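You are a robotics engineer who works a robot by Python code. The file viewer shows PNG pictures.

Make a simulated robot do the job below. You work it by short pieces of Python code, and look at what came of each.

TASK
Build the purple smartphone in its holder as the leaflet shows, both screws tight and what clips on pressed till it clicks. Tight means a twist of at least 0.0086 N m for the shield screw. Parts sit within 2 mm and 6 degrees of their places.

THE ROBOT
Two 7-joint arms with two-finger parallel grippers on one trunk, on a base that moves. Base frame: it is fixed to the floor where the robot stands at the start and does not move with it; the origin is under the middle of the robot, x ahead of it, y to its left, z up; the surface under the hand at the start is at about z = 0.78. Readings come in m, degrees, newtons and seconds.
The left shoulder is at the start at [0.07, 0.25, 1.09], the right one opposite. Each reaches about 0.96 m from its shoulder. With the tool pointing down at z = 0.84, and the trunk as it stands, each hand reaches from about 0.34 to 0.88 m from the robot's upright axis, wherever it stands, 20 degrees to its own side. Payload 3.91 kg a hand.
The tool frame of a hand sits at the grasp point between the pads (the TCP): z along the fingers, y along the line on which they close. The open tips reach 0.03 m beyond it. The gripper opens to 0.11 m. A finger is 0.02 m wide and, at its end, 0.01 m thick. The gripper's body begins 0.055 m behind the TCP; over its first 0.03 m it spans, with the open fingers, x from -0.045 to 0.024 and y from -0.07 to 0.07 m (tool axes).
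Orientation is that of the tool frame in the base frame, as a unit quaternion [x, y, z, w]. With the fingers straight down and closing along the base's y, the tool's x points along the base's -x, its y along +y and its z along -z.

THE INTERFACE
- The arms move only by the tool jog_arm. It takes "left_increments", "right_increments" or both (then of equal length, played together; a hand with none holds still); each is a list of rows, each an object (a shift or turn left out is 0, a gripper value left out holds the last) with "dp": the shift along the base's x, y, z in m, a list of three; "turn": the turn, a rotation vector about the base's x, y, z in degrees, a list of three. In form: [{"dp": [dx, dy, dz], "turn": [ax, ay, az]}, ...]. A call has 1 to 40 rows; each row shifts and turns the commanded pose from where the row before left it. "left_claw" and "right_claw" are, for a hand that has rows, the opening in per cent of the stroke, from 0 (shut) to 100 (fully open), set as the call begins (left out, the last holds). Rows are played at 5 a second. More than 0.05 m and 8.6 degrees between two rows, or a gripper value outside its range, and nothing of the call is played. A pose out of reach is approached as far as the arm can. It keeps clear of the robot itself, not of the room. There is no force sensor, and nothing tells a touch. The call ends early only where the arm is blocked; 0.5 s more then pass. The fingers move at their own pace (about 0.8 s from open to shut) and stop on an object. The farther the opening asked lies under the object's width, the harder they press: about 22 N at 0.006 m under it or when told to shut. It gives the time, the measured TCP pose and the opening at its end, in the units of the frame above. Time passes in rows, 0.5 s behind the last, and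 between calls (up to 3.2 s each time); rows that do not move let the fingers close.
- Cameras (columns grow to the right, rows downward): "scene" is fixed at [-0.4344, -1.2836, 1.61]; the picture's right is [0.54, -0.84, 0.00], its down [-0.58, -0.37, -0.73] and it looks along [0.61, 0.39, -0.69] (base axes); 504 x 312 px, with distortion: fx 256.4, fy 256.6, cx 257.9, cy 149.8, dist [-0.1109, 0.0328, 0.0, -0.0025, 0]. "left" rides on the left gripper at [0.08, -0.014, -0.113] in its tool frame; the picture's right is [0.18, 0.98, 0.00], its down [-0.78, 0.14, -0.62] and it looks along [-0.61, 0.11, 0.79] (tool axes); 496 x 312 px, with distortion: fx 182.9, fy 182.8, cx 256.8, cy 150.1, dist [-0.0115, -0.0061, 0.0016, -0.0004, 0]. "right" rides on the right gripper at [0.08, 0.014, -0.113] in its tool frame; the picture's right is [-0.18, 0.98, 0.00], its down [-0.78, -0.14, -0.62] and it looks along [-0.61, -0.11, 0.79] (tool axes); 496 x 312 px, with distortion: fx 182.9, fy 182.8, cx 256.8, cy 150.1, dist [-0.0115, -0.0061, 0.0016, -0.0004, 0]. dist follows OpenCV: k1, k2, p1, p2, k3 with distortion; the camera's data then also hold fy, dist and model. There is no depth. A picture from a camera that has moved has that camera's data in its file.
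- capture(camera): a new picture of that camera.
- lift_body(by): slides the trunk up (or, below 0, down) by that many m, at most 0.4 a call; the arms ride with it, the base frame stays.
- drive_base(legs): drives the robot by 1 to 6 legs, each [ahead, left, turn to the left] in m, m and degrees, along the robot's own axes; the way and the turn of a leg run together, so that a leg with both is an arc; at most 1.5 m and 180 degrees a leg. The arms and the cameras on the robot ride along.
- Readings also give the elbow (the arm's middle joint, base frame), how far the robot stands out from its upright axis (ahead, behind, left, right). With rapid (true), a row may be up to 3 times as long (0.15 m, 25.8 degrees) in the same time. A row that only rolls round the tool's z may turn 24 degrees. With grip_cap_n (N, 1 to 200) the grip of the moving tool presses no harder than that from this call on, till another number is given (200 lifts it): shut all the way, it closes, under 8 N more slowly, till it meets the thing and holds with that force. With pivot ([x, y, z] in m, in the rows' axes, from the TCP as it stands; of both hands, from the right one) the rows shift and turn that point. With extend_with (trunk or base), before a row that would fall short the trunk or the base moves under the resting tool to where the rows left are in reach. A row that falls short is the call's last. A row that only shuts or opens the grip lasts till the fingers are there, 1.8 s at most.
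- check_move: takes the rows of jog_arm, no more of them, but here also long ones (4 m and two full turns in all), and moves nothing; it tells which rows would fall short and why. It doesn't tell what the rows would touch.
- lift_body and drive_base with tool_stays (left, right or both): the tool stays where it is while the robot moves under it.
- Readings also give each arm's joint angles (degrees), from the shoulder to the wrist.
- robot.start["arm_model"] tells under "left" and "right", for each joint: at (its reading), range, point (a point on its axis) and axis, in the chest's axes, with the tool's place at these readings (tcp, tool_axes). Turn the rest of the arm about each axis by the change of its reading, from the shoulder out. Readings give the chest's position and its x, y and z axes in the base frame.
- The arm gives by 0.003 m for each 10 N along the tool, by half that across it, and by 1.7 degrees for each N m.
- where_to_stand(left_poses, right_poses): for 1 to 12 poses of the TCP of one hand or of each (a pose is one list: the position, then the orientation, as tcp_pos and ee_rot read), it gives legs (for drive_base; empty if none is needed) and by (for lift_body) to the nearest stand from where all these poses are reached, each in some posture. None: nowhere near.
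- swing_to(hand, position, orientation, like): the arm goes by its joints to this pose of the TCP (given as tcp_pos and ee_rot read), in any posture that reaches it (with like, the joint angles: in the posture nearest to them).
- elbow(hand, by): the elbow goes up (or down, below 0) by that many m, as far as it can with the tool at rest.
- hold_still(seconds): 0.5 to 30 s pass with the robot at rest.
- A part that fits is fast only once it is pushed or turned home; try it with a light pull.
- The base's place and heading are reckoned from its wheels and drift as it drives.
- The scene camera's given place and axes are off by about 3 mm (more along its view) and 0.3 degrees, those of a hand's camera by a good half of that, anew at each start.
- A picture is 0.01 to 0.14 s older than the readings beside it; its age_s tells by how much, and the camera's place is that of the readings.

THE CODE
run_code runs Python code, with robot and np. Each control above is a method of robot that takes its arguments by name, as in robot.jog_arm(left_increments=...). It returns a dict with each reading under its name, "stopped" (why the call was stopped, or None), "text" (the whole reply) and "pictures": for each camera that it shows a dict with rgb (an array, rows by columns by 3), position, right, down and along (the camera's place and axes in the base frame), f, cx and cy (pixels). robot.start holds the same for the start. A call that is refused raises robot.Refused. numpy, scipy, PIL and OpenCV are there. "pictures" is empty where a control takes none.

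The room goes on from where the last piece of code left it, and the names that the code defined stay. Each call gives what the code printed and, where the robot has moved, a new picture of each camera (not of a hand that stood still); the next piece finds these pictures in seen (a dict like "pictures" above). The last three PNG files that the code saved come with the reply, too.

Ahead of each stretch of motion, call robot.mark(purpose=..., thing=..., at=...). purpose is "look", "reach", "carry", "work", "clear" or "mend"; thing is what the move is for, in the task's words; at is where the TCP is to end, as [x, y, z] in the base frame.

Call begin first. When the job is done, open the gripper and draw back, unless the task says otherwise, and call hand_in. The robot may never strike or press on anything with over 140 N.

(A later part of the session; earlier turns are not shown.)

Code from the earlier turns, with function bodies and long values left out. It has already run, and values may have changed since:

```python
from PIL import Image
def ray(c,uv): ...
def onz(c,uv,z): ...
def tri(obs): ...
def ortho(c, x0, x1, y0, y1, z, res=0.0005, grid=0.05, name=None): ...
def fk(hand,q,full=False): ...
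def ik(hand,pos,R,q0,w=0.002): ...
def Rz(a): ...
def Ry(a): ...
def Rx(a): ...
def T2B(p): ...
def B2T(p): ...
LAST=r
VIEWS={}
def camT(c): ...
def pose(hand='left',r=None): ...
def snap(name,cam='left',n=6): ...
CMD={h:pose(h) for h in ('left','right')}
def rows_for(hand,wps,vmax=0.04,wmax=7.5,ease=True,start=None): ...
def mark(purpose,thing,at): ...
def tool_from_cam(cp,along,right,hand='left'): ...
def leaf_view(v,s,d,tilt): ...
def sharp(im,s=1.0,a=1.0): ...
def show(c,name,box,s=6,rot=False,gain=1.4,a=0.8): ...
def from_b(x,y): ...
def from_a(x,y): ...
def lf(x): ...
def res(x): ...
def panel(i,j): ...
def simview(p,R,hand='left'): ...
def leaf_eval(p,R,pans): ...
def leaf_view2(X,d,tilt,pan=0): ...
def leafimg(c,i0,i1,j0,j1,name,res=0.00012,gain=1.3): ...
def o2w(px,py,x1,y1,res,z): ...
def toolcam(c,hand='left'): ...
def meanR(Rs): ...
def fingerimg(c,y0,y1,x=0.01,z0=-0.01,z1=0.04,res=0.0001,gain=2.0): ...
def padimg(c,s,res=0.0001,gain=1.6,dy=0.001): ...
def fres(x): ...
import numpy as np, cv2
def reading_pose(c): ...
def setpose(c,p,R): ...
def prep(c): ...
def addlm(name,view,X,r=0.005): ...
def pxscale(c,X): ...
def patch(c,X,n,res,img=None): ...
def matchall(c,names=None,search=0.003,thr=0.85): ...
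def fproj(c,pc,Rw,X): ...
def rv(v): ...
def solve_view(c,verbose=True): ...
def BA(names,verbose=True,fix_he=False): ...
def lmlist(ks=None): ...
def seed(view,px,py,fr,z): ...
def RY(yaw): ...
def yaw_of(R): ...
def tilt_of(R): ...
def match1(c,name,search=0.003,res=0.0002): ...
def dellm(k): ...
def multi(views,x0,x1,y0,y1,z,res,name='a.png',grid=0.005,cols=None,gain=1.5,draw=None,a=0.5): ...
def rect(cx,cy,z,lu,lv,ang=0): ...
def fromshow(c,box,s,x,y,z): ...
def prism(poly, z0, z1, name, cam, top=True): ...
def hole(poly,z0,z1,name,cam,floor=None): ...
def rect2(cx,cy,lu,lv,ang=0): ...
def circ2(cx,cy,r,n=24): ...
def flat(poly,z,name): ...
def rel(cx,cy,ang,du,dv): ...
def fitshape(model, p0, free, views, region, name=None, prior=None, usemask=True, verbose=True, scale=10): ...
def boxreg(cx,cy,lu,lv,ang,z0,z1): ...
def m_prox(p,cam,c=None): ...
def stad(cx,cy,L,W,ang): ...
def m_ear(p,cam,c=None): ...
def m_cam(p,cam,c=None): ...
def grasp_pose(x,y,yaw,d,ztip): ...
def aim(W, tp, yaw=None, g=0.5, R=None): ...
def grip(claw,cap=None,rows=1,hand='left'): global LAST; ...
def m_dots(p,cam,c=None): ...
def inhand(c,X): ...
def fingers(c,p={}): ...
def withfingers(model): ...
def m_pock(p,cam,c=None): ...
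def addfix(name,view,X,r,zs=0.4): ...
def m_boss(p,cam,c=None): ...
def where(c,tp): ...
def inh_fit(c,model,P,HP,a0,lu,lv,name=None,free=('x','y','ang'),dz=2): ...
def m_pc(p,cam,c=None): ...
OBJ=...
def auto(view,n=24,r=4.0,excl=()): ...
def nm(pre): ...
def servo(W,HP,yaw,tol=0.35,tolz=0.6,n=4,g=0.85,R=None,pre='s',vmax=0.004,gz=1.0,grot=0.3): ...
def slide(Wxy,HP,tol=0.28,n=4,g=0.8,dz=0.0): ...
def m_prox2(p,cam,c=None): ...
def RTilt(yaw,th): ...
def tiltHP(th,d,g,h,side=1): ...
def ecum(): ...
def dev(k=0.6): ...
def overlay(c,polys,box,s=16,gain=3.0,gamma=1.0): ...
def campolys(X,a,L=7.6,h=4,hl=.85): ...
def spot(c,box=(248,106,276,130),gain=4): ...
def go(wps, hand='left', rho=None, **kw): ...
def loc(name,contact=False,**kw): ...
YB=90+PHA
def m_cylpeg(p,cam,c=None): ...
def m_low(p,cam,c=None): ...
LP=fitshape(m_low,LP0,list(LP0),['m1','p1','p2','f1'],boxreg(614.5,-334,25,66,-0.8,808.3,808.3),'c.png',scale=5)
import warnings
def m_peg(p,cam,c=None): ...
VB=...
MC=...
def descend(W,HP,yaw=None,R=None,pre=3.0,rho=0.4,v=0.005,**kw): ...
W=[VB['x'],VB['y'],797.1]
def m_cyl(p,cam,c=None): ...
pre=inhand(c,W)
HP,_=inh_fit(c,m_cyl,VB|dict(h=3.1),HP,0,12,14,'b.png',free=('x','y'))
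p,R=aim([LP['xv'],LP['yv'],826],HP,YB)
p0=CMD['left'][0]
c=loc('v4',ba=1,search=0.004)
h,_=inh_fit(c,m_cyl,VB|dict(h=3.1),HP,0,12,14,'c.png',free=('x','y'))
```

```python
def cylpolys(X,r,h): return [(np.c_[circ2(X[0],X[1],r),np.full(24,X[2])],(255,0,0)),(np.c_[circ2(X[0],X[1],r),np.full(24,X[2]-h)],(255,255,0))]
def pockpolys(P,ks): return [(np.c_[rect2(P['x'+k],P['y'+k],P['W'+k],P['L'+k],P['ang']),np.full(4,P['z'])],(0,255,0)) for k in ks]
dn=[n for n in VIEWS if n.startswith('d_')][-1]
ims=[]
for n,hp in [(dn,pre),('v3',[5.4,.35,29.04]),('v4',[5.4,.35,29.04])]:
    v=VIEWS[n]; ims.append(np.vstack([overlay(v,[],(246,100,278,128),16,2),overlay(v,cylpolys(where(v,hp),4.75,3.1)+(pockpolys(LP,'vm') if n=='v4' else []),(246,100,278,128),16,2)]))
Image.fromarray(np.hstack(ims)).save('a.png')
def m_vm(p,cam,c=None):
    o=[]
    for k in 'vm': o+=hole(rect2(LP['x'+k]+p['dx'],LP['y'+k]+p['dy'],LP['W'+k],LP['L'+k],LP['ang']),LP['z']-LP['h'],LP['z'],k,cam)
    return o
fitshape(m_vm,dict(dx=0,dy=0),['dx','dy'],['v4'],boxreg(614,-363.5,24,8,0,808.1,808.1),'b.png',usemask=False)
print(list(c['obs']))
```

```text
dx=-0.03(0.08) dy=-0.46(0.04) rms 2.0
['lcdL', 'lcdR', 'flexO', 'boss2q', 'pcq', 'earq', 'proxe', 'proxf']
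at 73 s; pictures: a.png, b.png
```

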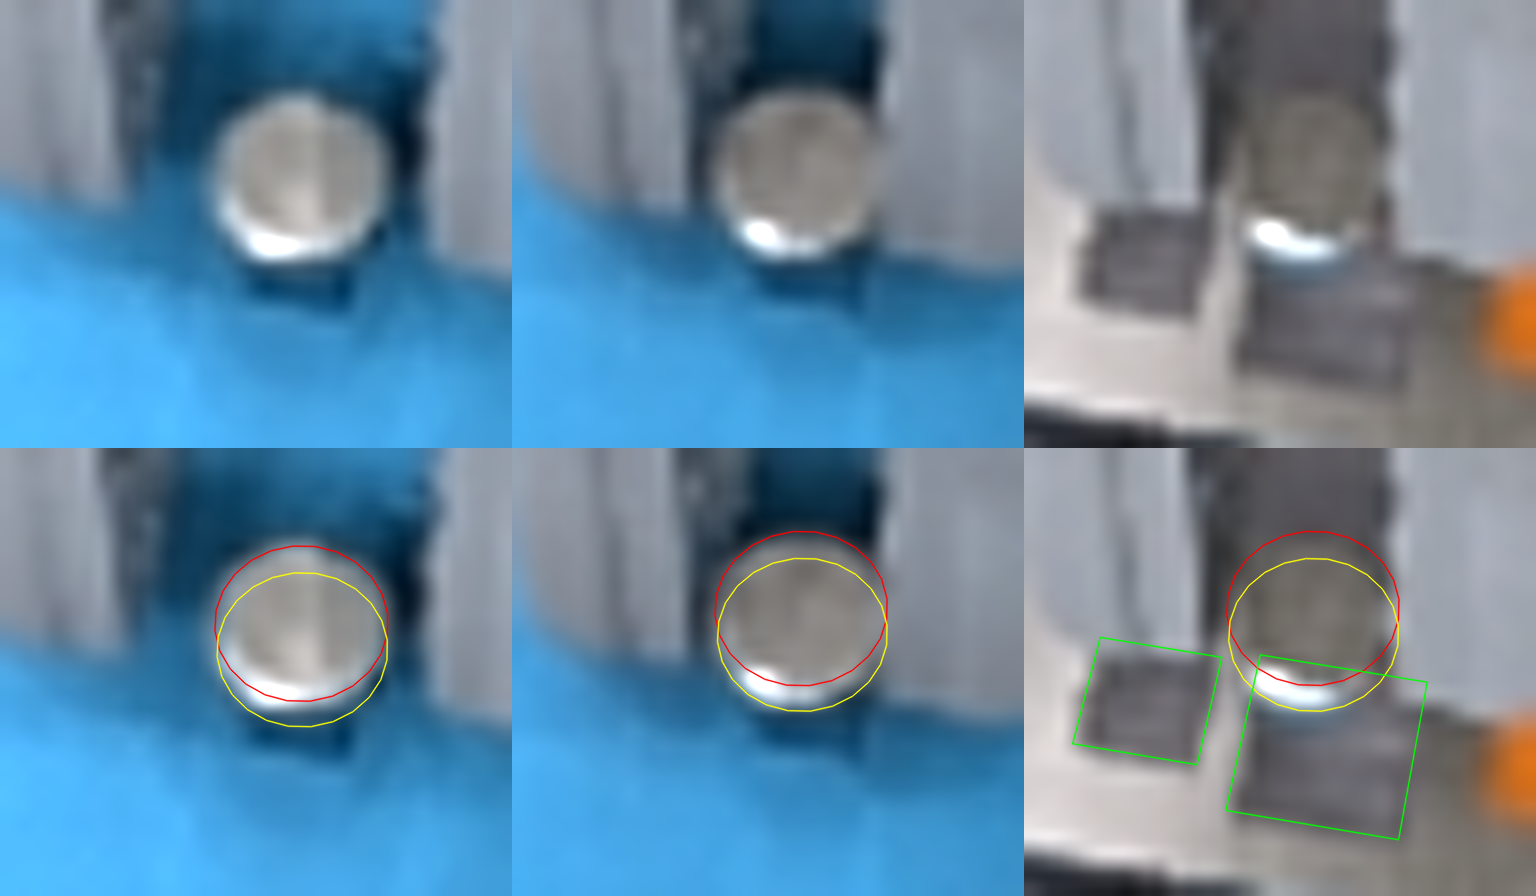

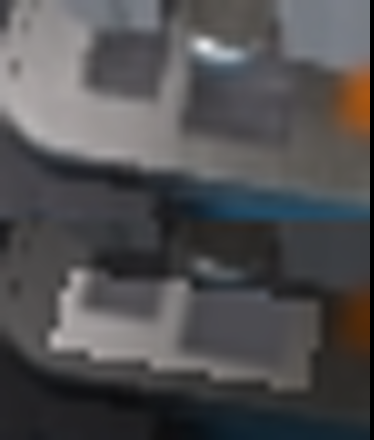

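```python
auto('v4',excl=('flexW',)); 
addfix('ped1','v4',onz(c,(340-565/9-.5,160-850/9-.5),0.7939)*1e3,4); addfix('ped2','v4',onz(c,(340-1040/9-.5,160-935/9-.5),0.7939)*1e3,4)
addfix('cornBR','v4',onz(c,(340-540/9-.5,160-485/9-.5),0.809)*1e3,4)
HP=np.array([5.7,0.35,28.75])
mark('carry','the vibration motor',aim([LP['xv'],LP['yv'],811],HP,YB)[0])
c=descend([LP['xv'],LP['yv'],812.9],HP,YB)
```

```text
auto {'flexO': 2, 'cover': 4, 'phone': 10, 'mid': 1}
pose [ 618.81 -354.3   841.2 ] sd [0.08 0.11 0.19] n 27 rms px 0.19 d_read [ 0.39 -0.4  -0.76 -0.06  0.06  0.02] bad []
  act-cmd [-0.44  0.49 -0.46] deg [-0.02  0.03 -0.02] yaw 88.74 tool z [ 0.0001  0.0004 -1.    ] TIP [ 618.82 -354.29  811.2 ]
  off-mean [-0.73  0.02 -0.31]
   -> point [ 618.34 -359.98  812.45] err [-0.45  0.49 -0.45] in tool [-0.48  0.46  0.45] gap 0.0088
at 74 s; pictures: scene, left
```

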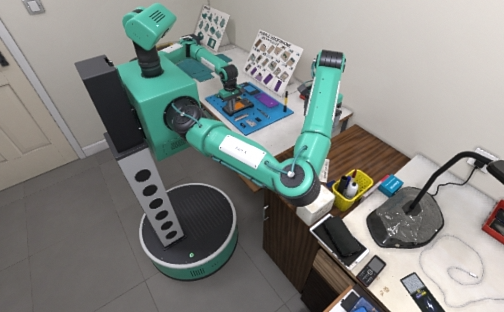

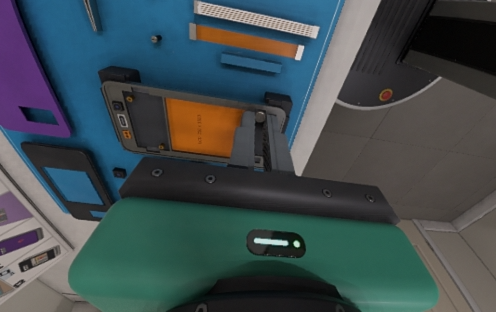

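```python
def step(W,HP,g=0.8,R=None,yaw=None,contact=False,grot=0):
    p0,R0=CMD['left']; cur=p0*1e3+R0@np.array(HP,float); e=np.array(W,float)-cur; e[:2]*=g
    go([(p0+e*1e-3,None,0.003)],quiet=True); c=loc(nm('s'),n=4,contact=contact); print('   -> point',where(c,HP).round(2),'err',(where(c,HP)-W).round(2),'gap',c['gap']); return c
c=step([LP['xv'],LP['yv'],810.1],HP,contact=True)
Image.fromarray(np.hstack([overlay(c,[],(240,98,284,132),16,2),overlay(c,cylpolys(where(c,HP),4.75,3.1)+pockpolys(LP,'vm'),(240,98,284,132),16,2)])).save('a.png')
```

```text
pose [ 618.88 -354.61  839.48] sd [0.08 0.11 0.2 ] n 26 rms px 0.22 d_read [ 0.19 -0.17 -0.56 -0.05 -0.02  0.02] bad [('ped1', [0.9, 0.3])]
  act-cmd [-0.29  0.08  0.63] deg [ 0.06 -0.05  0.01] yaw 88.75 tool z [ 0.001   0.0015 -1.    ] TIP [ 618.91 -354.56  809.48]
  off-mean [-1.02  0.12  0.41]
   -> point [ 618.44 -360.25  810.72] err [-0.36  0.21  0.62] gap 0.0088
at 74 s; pictures: scene, a.png
```

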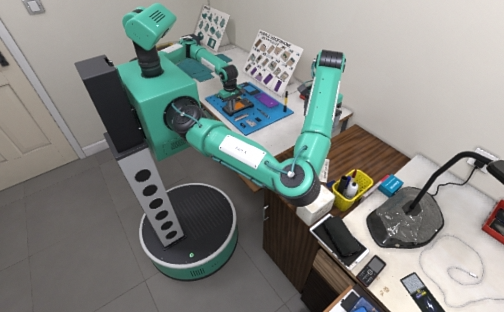

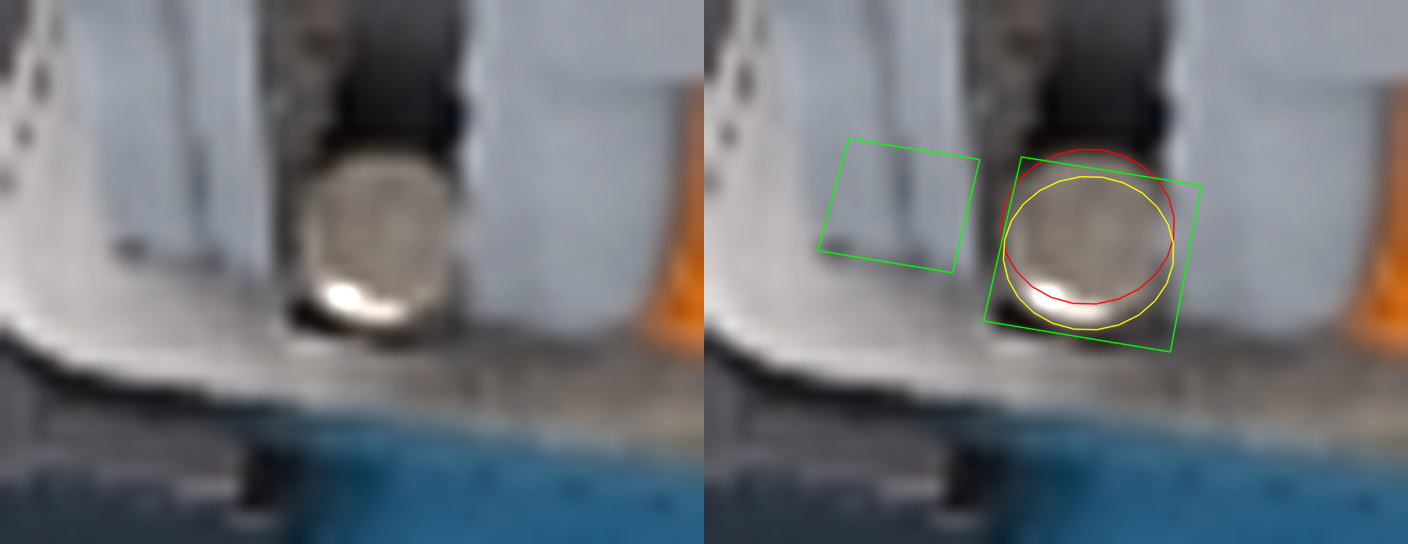

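```python
p,R=CMD['left']
mark('clear','the vibration motor',p+[0,0,0.008])
grip(11.5)
go([(p+[0,0,0.004],None,0.004),(p+[0,0,0.009],None)],rho=1,quiet=True)
c=loc('v6')
q=fitshape(m_cyl,dict(x=LP['xv'],y=LP['yv'],z=808.7,h=0.6,r=4.6),['x','y'],['v6'],boxreg(LP['xv'],LP['yv'],10,10,0,808.5,808.7),usemask=False)
X=np.array([LP['xv'],LP['yv'],808.7])
Image.fromarray(np.hstack([overlay(c,[],(240,92,284,128),16,2),overlay(c,cylpolys(X,4.6,.6)+pockpolys(LP,'vm'),(240,92,284,128),16,2)])).save('a.png')
```

```text
t=74.7 gap 0.0126 None
pose [ 620.7  -355.31  848.48] sd [0.08 0.11 0.19] n 26 rms px 0.15 d_read [ 0.31  0.15  0.27 -0.04  0.01  0.01] bad []
  act-cmd [ 1.82 -0.7   0.  ] deg [-0.03  0.01  0.  ] yaw 88.75 tool z [ 0.0008  0.0009 -1.    ] TIP [ 620.73 -355.28  818.48]
  off-mean [ 0.8  -0.58  0.  ]
x=619.17(0.09) y=-360.71(0.11) rms 5.9
at 76 s; pictures: scene, left, a.png
```

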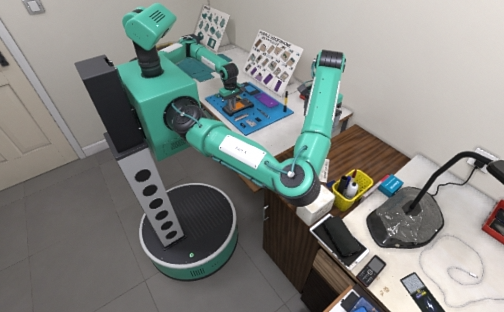

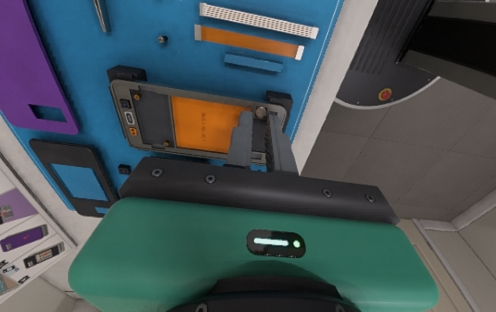

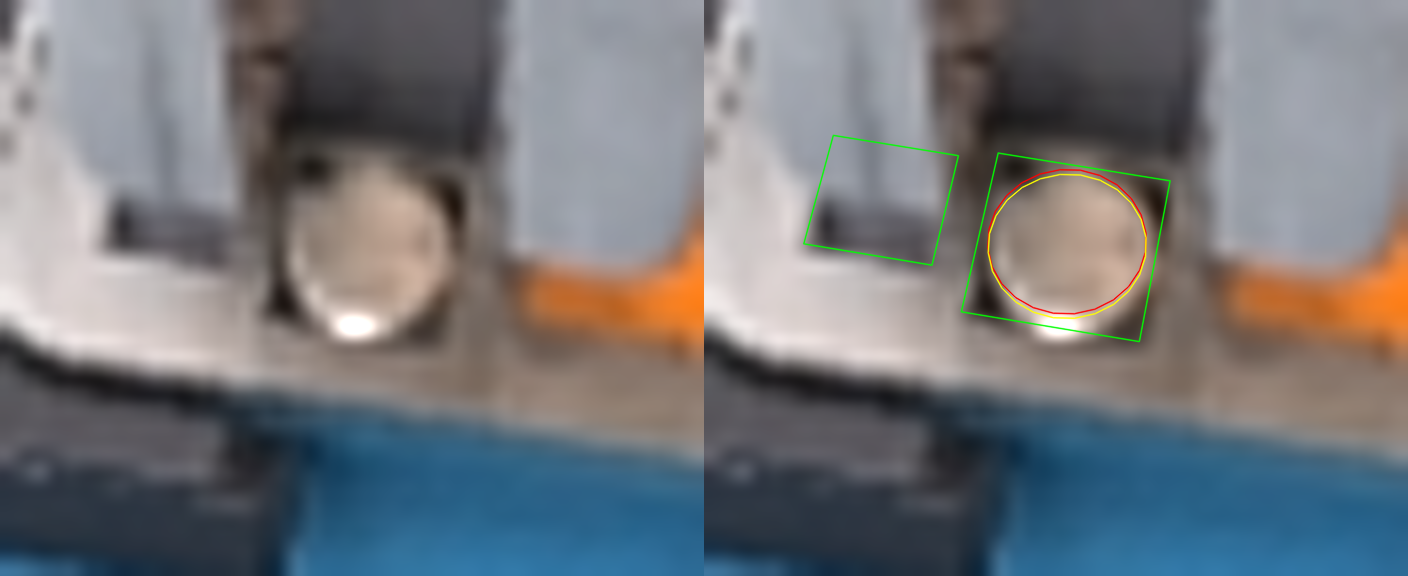

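```python
def m_jack(p,cam,c=None):
    o=prism(rect2(p['x'],p['y'],p['L'],p['W'],p['ang']),p['z']-p['h'],p['z'],'b',cam)
    for s in(1,-1): o+=flat(rect2(*rel(p['x'],p['y'],p['ang'],p['e'],s*p['d']),p['L1'],p['W1'],p['ang']),p['z'],'g')
    return o
def m_jackpeg(p,cam,c=None): return prism(rect2(p['x'],p['y'],p['L']*.6,p['W']*.6,p['ang']),787.1,p['z']-p['h'],'p',cam,top=False)+m_jack(p,cam)
JK=fitshape(m_jackpeg,dict(x=641.7,y=-223.8,z=798.5,h=4.5,L=13.4,W=7.6,ang=18,d=1.7,e=0,L1=10,W1=1.6),['x','y','z','h','L','W','ang','d','e','L1','W1'],['m1','e7','e8','f4'],boxreg(641.7,-223.8,17,12,18,790,799),'a.png',usemask=False,scale=8)
TIPC=np.array([0,0.4,31.2])
def press(W,depth,tp=TIPC,R=None,yaw=None,claw=0,hold=2,above=3.0,what='',rho=0.4,v=0.0025):
    p,Rr=aim(np.array(W,float)+[0,0,above],tp,yaw,R=R,g=0.3)
    mark('work',what,p-[0,0,above*1e-3])
    if claw is not None and abs(LAST['left_finger_gap']-claw*0.0011)>0.002: go([(p,Rr,0.012)],claw=claw,hold=hold,grip_cap_n=200,rho=rho,quiet=True); go([(p-[0,0,(above+depth)*1e-3],None,v)],quiet=True)
    else: go([(p,Rr,0.012),(p-[0,0,(above+depth)*1e-3],None,v)],rho=rho,quiet=True)
    c=loc(nm('press'),contact=True,n=4); print('   -> pressed at',where(c,tp).round(2),'about %.0f N'%(c['off'][2]*3.3)); return c
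c=press([LP['xv'],LP['yv'],808.7],3.0,tp=[5.5,0.4,31.2],yaw=YB,what='the vibration motor')
```

```text
x=641.68(0.02) y=-223.78(0.03) z=798.84(0.04) h=4.51(0.05) L=13.77(0.04) W=7.83(0.03) ang=19.42(0.15) d=2.09(0.02) e=0.02(0.06) L1=7.93(0.11) W1=1.25(0.12) rms 4.9
pose [ 618.85 -354.41  839.83] sd [0.08 0.11 0.19] n 26 rms px 0.20 d_read [-0.36 -0.82 -1.16 -0.06 -0.    0.03] bad [('Acover4', [-0.8, 0.0])]
  act-cmd [-0.44  0.58  2.93] deg [ 0.11 -0.03 -0.02] yaw 88.73 tool z [ 0.001   0.0026 -1.    ] TIP [ 618.89 -354.34  809.83]
  off-mean [-0.12  0.37  2.93]
   -> pressed at [ 618.36 -359.82  808.62] about 10 N
at 77 s; pictures: scene, left, a.png
```

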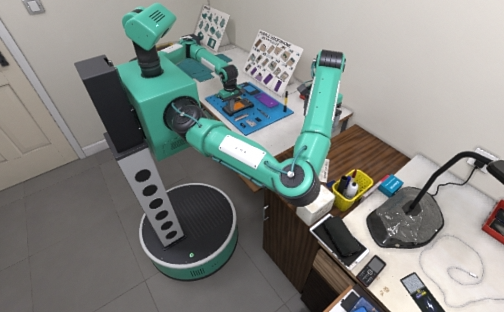

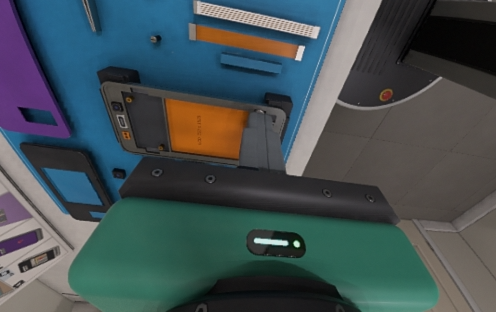

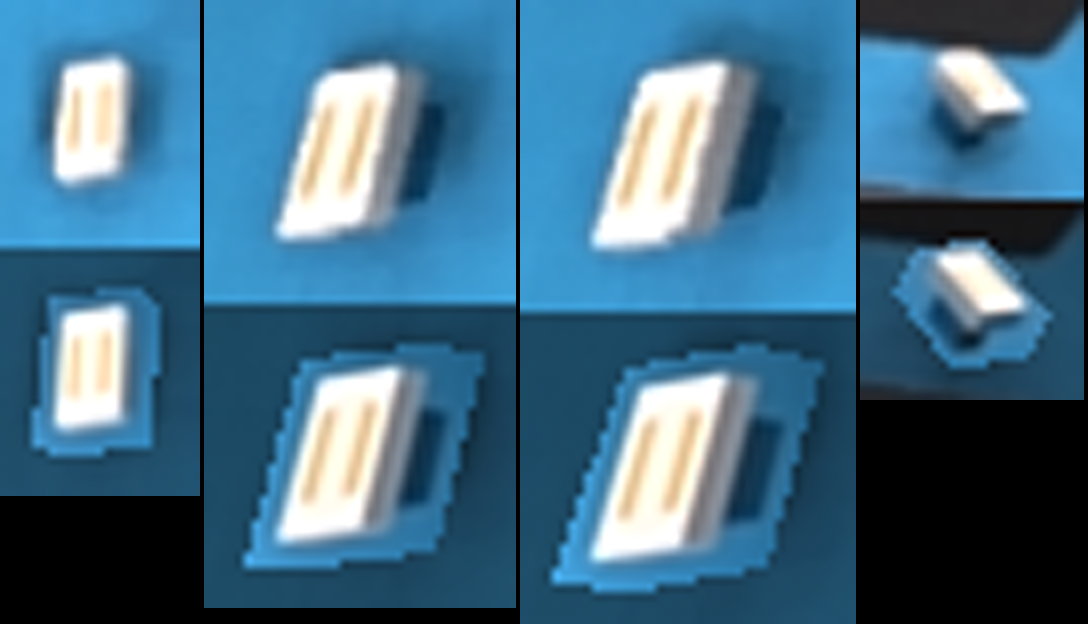

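```python
yw=90+JK['ang']; HP=np.array([-3.3,0.4,28.4]); W=np.array([JK['x'],JK['y'],JK['z']])
p,R=aim(W+[0,0,14],HP,yw)
mark('reach','the white socket part',p)
p0=CMD['left'][0]
go([(p0+[0,0,0.006],None,0.006),(p0+[0.002,0.02,0.02],None,0.02),(p+[0,-0.015,0.01],R),(p,R,0.012)],rho=0.2,claw=17)
c=loc('j1',ba=1)
JK=fitshape(m_jackpeg,JK,['x','y','z','ang'],['m1','e7','e8','f4','j1'],boxreg(641.7,-223.8,17,12,18,790,799),usemask=False)
q=fitshape(m_jackpeg,JK,['x','y','ang'],['j1'],boxreg(641.7,-223.8,15,11,19,794,799),usemask=False)
show(c,'a.png',(180,50,340,160),9,True,gain=1.3)
```

```text
t=79.4 p [ 0.6434 -0.2283  0.8398] err mm [ 0.2 -1.6 -1.4] deg [-0.1  -0.21 -0.06] gap 0.0189 q [81.9, 56.2, -91.5, 125.1, -98.8, 85.5, -1.6]
pose [ 643.16 -227.69  840.61] sd [0.1  0.13 0.28] n 8 rms px 0.07 d_read [-0.45  0.41  0.26  0.01  0.    0.06] bad []
  act-cmd [ 0.01 -0.93 -0.62] deg [-0.13 -0.2   0.01] yaw 109.42 tool z [ 0.0035 -0.0022 -1.    ] TIP [ 643.27 -227.75  810.61]
  off-mean [-0.01 -0.85 -0.62]
x=641.72(0.02) y=-223.87(0.03) z=798.90(0.04) ang=19.41(0.15) rms 5.1
x=642.03(0.14) y=-223.90(0.09) ang=17.77(1.15) rms 6.5
at 79 s; pictures: scene, left, a.png
```

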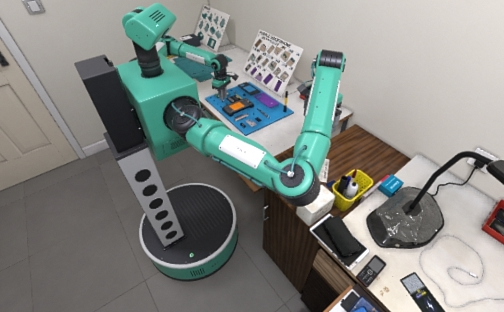

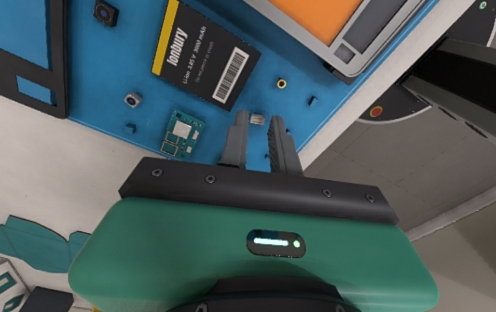

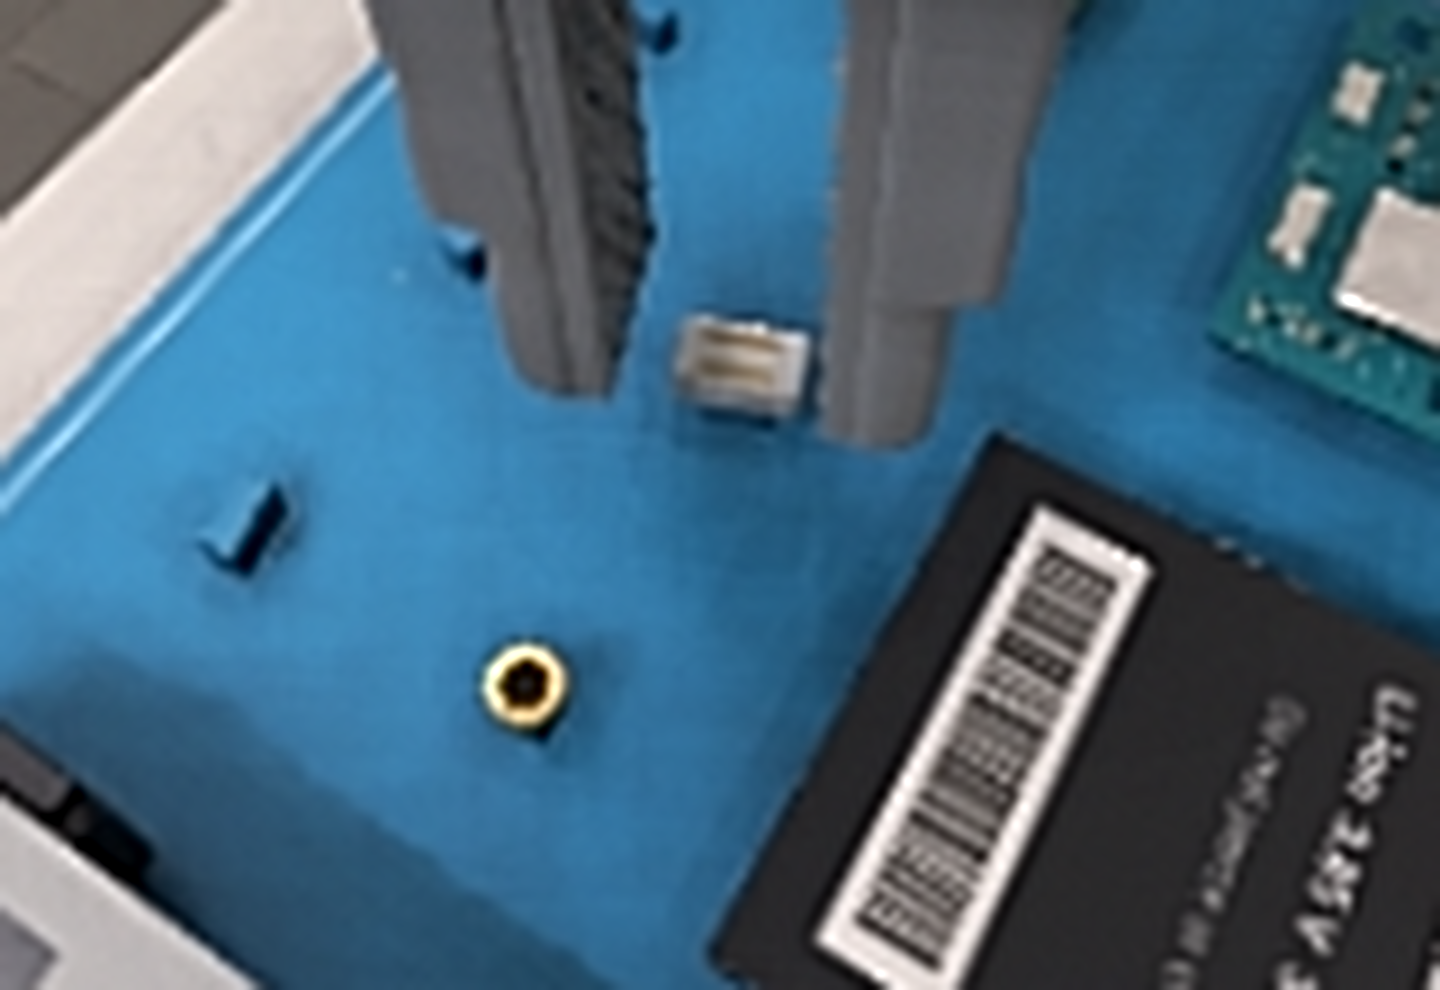

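```python
OBJ['batt']=[668,738,-275,-219,798.6]
auto('j1'); addfix('mic','j1',[MC['x'],MC['y'],MC['z']],3.5)
W=np.array([JK['x'],JK['y'],JK['z']])
c=descend(W,HP,yw)
print(inhand(c,W))
show(c,'a.png',(210,85,310,145),12,True,gain=1.6)
```

```text
auto {'batt': 5, 'main': 5, 'phone': 8, 'camS': 1, 'mid': 5}
pose [ 643.38 -226.4   826.78] sd [0.05 0.05 0.11] n 29 rms px 0.18 d_read [0.79 0.52 0.1  0.01 0.02 0.04] bad [('Aphone8', [0.8, 0.7])]
  act-cmd [ 0.23  0.41 -0.53] deg [-0.12 -0.05 -0.01] yaw 109.41 tool z [ 0.0026 -0.0033 -1.    ] TIP [ 643.45 -226.5   796.78]
  off-mean [ 0.23  0.07 -0.78]
   -> point [ 641.98 -223.52  798.36] err [ 0.25  0.35 -0.54] in tool [-0.25 -0.35  0.54] gap 0.0189
[-3.04952343  0.75439035 27.86414423]
at 81 s; pictures: scene, left, a.png
```

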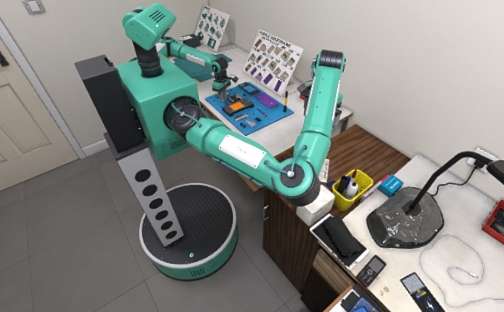

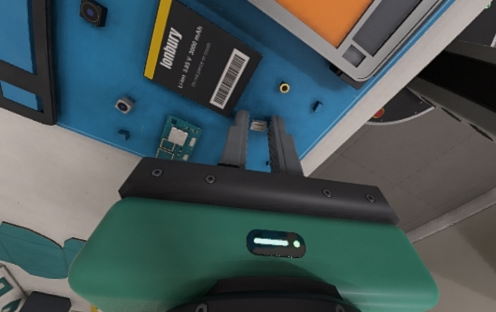

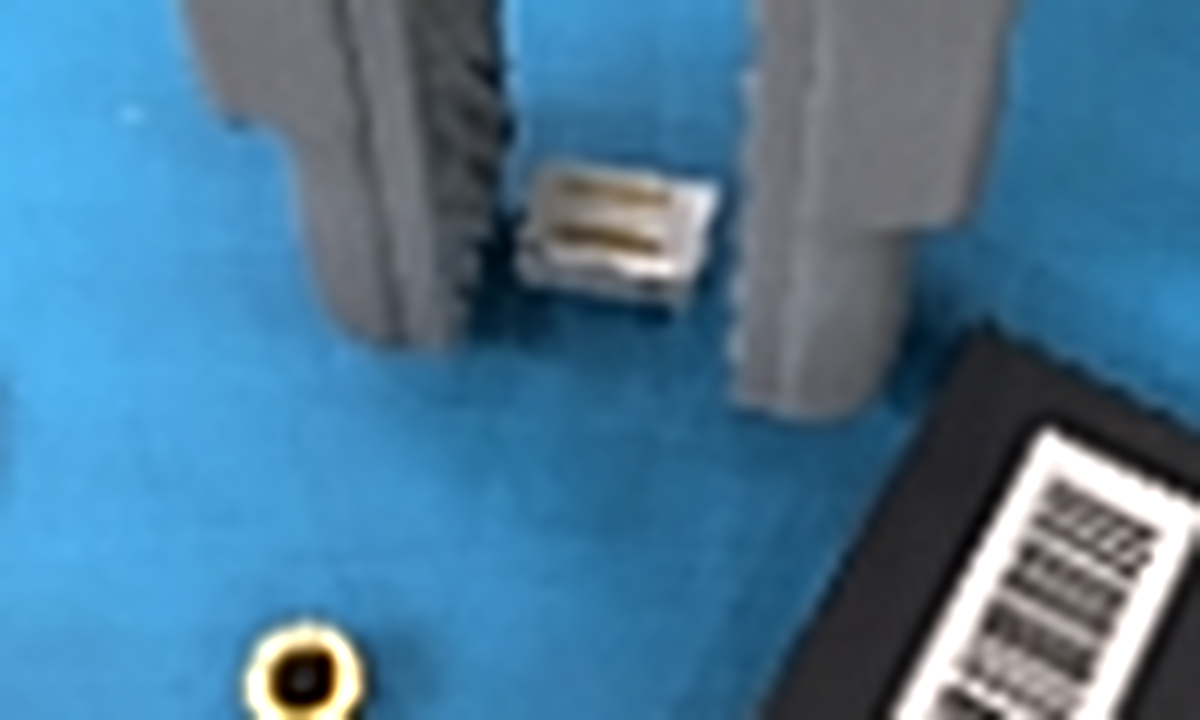

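```python
HP=np.array([-4.3,0.4,28.5])
p,R=aim(W,HP,yw,g=0)
go([(p,R)],quiet=True)
grip(0,7.5)
c=loc('j3'); HP=inhand(c,W); print('after',HP); HP[1]=0.4
HP,da=inh_fit(c,m_jack,JK,HP,-90,17,10,'b.png',dz=3)
p,R=aim([LP['xj'],LP['yj'],828],HP,YB)
mark('carry','the white socket part',p)
p0=CMD['left'][0]
go([(p0+[0,0,0.01],None,0.005),(p0+[-0.003,-0.015,0.032],None,0.02),(p,R,0.025)],rho=0.2)
c=loc('j4',ba=1,search=0.004)
h,da=inh_fit(c,m_jack,JK,HP,-90,17,10,'c.png',dz=3)
print(where(c,h))
show(c,'a.png',(180,50,340,160),9,True,gain=1.6)
```

```text
t=81.8 gap 0.0135 None
pose [ 643.76 -227.53  828.14] sd [0.06 0.05 0.11] n 29 rms px 0.16 d_read [ 0.01 -0.88  0.16 -0.04  0.04  0.05] bad [('Aphone8', [0.8, 0.6])]
  act-cmd [0.31 0.16 0.72] deg [0.12 0.16 0.01] yaw 109.42 tool z [-0.0001 -0.0012 -1.    ] TIP [ 643.76 -227.57  798.14]
  off-mean [ 0.53  0.21 -0.06]
after [-4.1672211   0.68919908 29.23044379]
x=644.60(0.23) y=-221.38(0.13) ang=14.32(1.98) g0=0.45(0.11) yc=0.16(0.11) rms 5.0
  in hand [-5.56 -2.85 29.23] dang -5.10
t=83.9 p [ 0.6138 -0.3136  0.8579] err mm [ 0.6 -1.2  0.7] deg [ 0.07  0.09 -0.09] gap 0.0135 q [84.4, 44.1, -90.6, 128.2, -96.1, 88.8, -7.4]
pose [ 614.05 -313.37  858.32] sd [0.12 0.12 0.22] n 19 rms px 0.20 d_read [-0.29 -0.11  0.31 -0.02  0.04 -0.03] bad [('btxt', [0.3, 1.0])]
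  act-cmd [ 0.84 -0.98  1.09] deg [ 0.05  0.12 -0.07] yaw 88.67 tool z [-0.0021  0.0009 -1.    ] TIP [ 613.99 -313.35  828.32]
  off-mean [ 0.95 -0.95  1.08]
x=617.03(0.21) y=-307.91(0.12) ang=-0.82(2.16) g0=-1.46(0.24) yc=-1.35(0.24) rms 4.5
  in hand [-5.5  -2.91 29.23] dang 0.51
[ 617.03323641 -307.91381854  829.08770324]
at 84 s; pictures: scene, left, b.png, c.png, a.png
```

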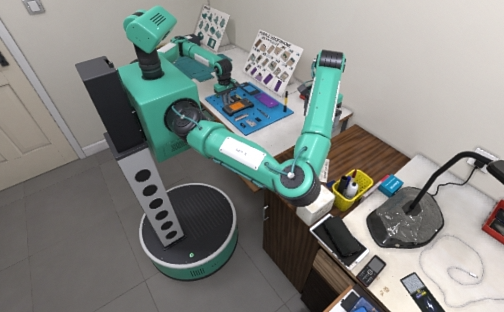

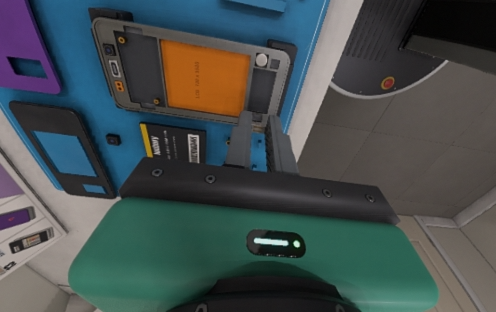

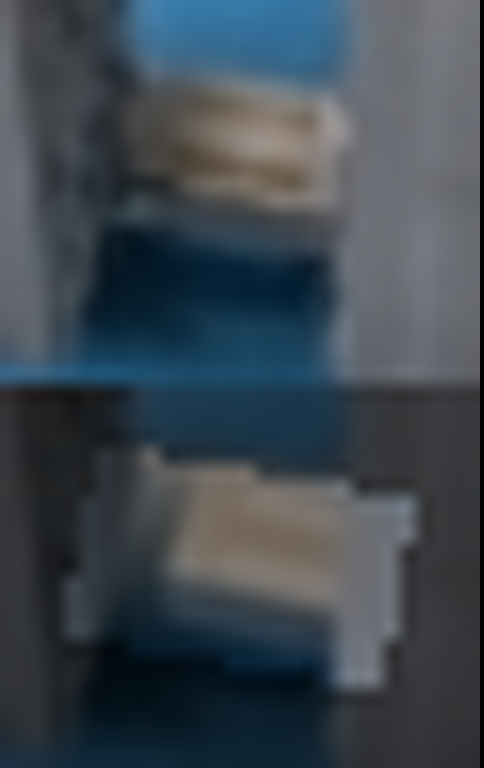

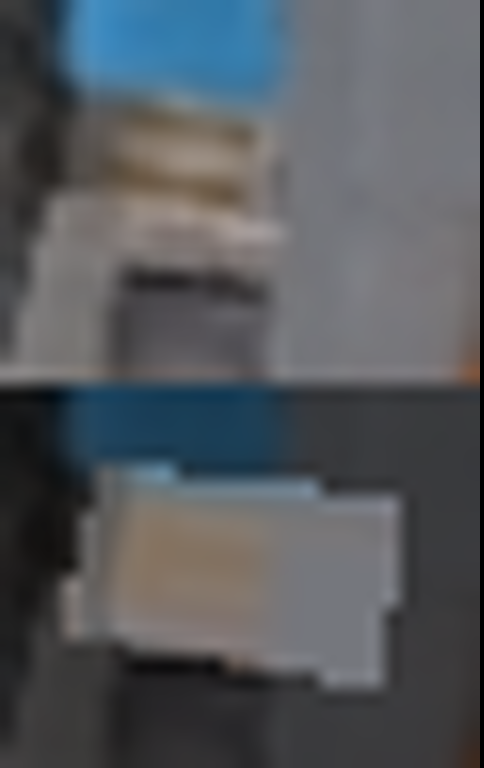

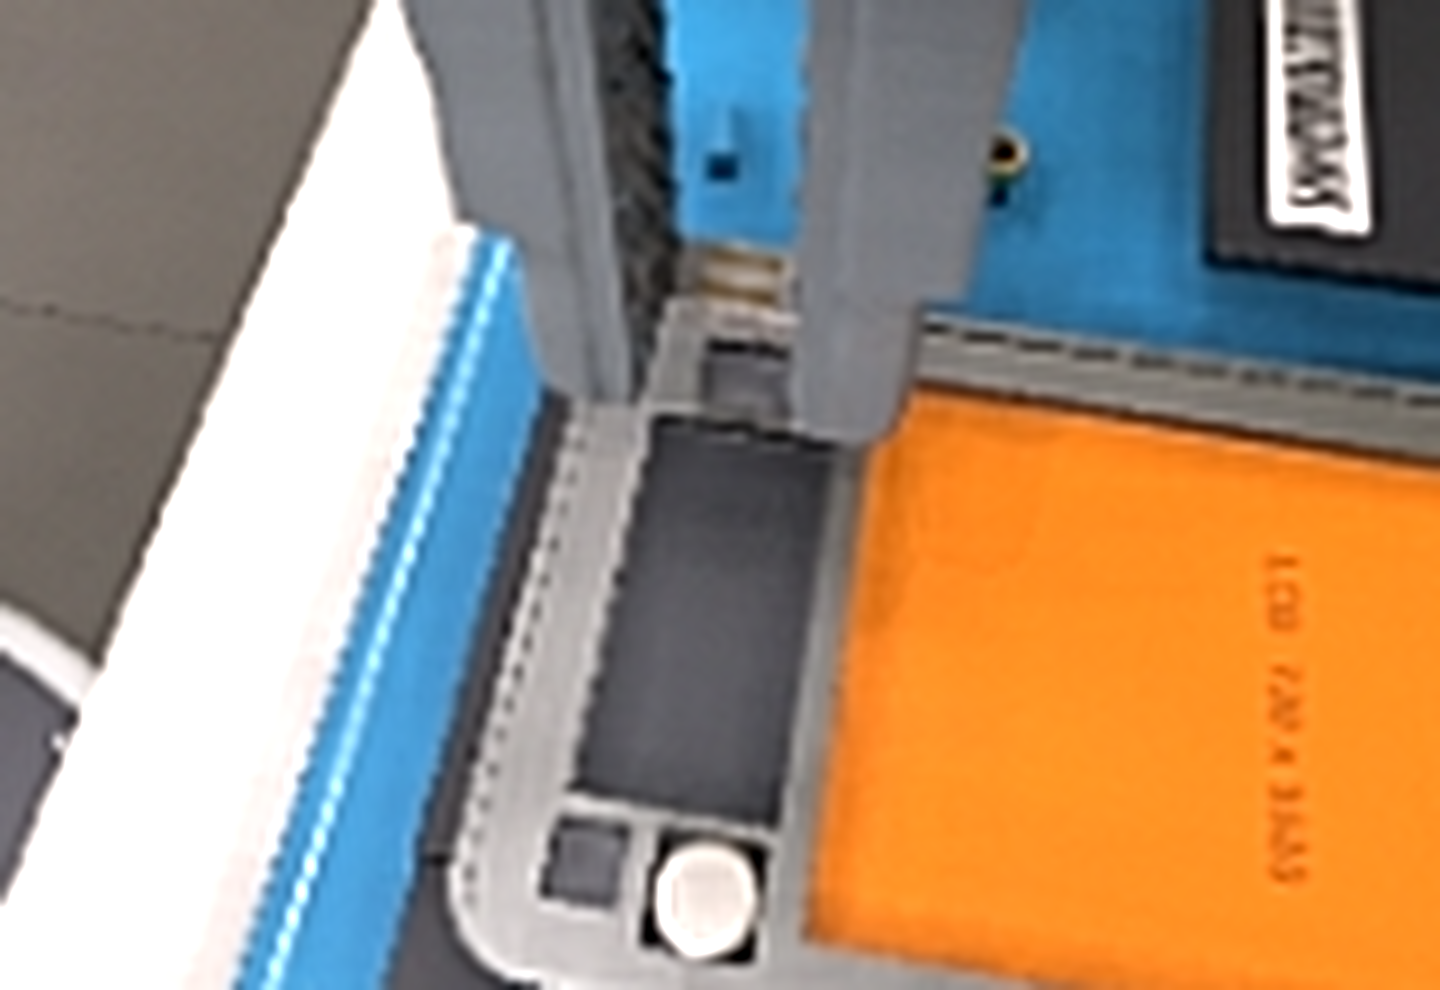

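```python
def boxpolys(X,L,W,h,a): return [(np.c_[rect2(X[0],X[1],L,W,a),np.full(4,X[2])],(255,0,0)),(np.c_[rect2(X[0],X[1],L,W,a),np.full(4,X[2]-h)],(255,255,0))]
def jpolys(X,a): return boxpolys(X,13.5,7.6,4.8,a)+[(np.c_[rect2(*rel(X[0],X[1],a,0,s*2.09),8,0.05,a),np.full(4,X[2])],(0,255,255)) for s in(1,-1)]
dn=[n for n in VIEWS if n.startswith('d_')][-1]
ims=[]
for n,hp in [(dn,inhand(VIEWS[dn],W)),('j3',[-5,.35,29.0]),('j4',[-5,.35,29.0])]:
    v=VIEWS[n]; ims.append(np.vstack([overlay(v,[],(243,114,275,140),16,2),overlay(v,jpolys(where(v,hp),yaw_of(v['R'])-90)+(pockpolys(LP,'js') if n=='j4' else []),(243,114,275,140),16,2)]))
Image.fromarray(np.hstack(ims)).save('a.png')
def m_low2(p,cam,c=None):
    o=[]
    for k in 'jsm': o+=hole(rect2(p['x'+k],p['y'+k],p['W'+k],p['L'+k],p['ang']),p['z']-p['h'],p['z'],k,cam)
    o+=flat(rect2(p['xv'],p['yv'],10.4,10.4,p['ang']),p['z'],'vv')+flat(circ2(p['xv'],p['yv'],4.6),p['z']+.5,'vc')
    return o
q=fitshape(m_low2,LP,['xs','ys','Ws','Ls','xm','ym','Wm','Lm','ang'],['j4'],boxreg(614.5,-339,25,55,-0.8,808.1,808.1),'b.png',scale=6)
print({k:round(v,2) for k,v in LP.items()})
```

```text
xs=614.72(0.10) ys=-333.38(0.06) Ws=20.53(0.15) Ls=41.08(0.15) xm=607.27(0.07) ym=-359.40(0.07) Wm=7.35(0.15) Lm=7.61(0.14) ang=-1.04(0.20) rms 6.1
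{'xj': np.float64(616.19), 'yj': np.float64(-306.89), 'Wj': np.float64(14.4), 'Lj': np.float64(8.7), 'xs': np.float64(614.87), 'ys': np.float64(-333.42), 'Ws': np.float64(20.27), 'Ls': np.float64(40.76), 'xv': np.float64(618.79), 'yv': np.float64(-360.46), 'Wv': np.float64(10.35), 'Lv': np.float64(10.33), 'xm': np.float64(607.54), 'ym': np.float64(-359.25), 'Wm': np.float64(7.63), 'Lm': np.float64(7.2), 'ang': np.float64(-1.17), 'z': np.float64(808.08), 'h': np.float64(2.58)}
at 84 s; pictures: a.png, b.png
```

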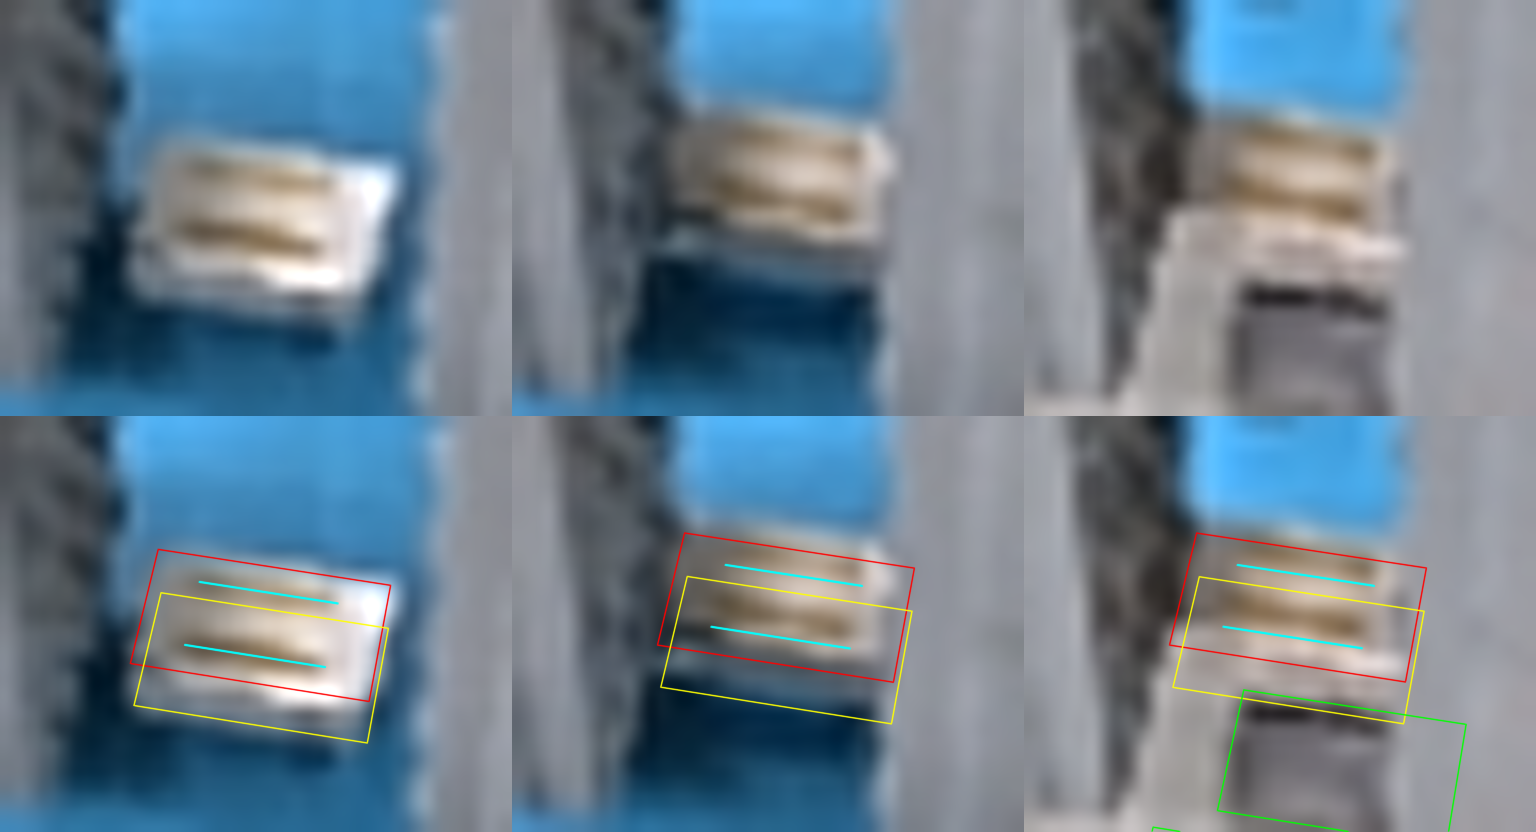

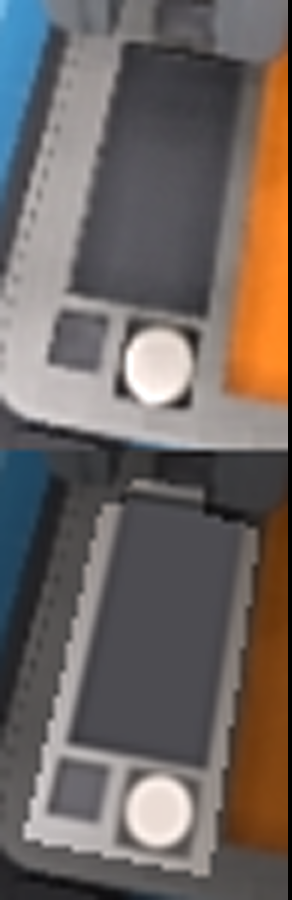

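```python
LP.update(xs=614.8,ys=-333.4,Ws=20.4,Ls=40.9,xm=607.35,ym=-359.35,Wm=7.5,Lm=7.5)
auto('j4'); addfix('vibj','j4',[618.9,-360.6,808.6],6.5); addfix('micpj','j4',[607.3,-359.4,808.1],5.5)
HP=np.array([-6.25,0.2,28.85])
mark('carry','the white socket part',aim([LP['xj'],LP['yj'],811],HP,YB)[0])
c=descend([LP['xj']-.1,LP['yj'],814.5],HP,YB)
Image.fromarray(overlay(c,jpolys(where(c,HP),yaw_of(c['R'])-90)+pockpolys(LP,'js'),(240,110,280,140),20,2)).save('a.png')
```

```text
auto {'batt': 5, 'phone': 10, 'cover': 5, 'mid': 3}
pose [ 616.12 -313.28  842.97] sd [0.07 0.08 0.17] n 34 rms px 0.21 d_read [ 0.54 -0.58  0.35 -0.01 -0.02 -0.09] bad [('Abatt2', [0.8, 0.5]), ('Amid3', [-0.8, -0.5])]
  act-cmd [-0.06 -0.12 -0.38] deg [-0.11  0.06  0.05] yaw 88.75 tool z [-0.0021 -0.0015 -1.    ] TIP [ 616.06 -313.32  812.97]
  off-mean [ 0.32 -0.5   0.05]
   -> point [ 616.   -307.07  814.11] err [-0.09 -0.18 -0.39] in tool [0.18 0.09 0.39] gap 0.0135
at 85 s; pictures: scene, left, a.png
```

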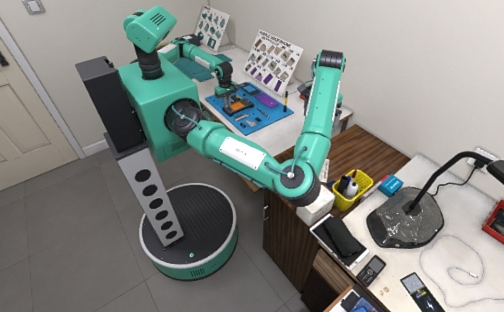

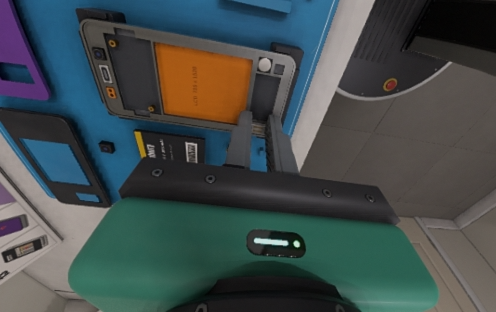

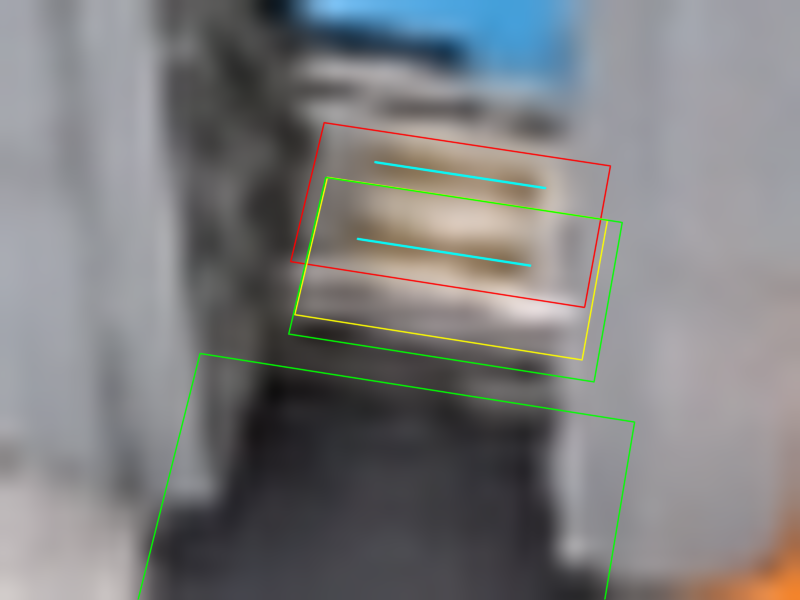

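```python
c=step([LP['xj']-.1,LP['yj'],810.4],HP,contact=True)
Image.fromarray(overlay(c,jpolys(where(c,HP),yaw_of(c['R'])-90)+pockpolys(LP,'js'),(240,110,280,140),20,2)).save('a.png')
```

```text
pose [ 615.6  -312.89  840.52] sd [0.06 0.08 0.17] n 33 rms px 0.19 d_read [-0.2  -0.66 -0.24 -0.03  0.02 -0.1 ] bad [('Abatt4', [-0.3, -1.0])]
  act-cmd [-0.59  0.25  1.26] deg [-0.01 -0.07 -0.04] yaw 88.71 tool z [-0.0009 -0.0017 -1.    ] TIP [ 615.57 -312.94  810.52]
  off-mean [-0.27 -0.25  1.31]
   -> point [ 615.52 -306.68  811.66] err [-0.57  0.21  1.26] gap 0.0135
at 86 s; pictures: scene, a.png
```

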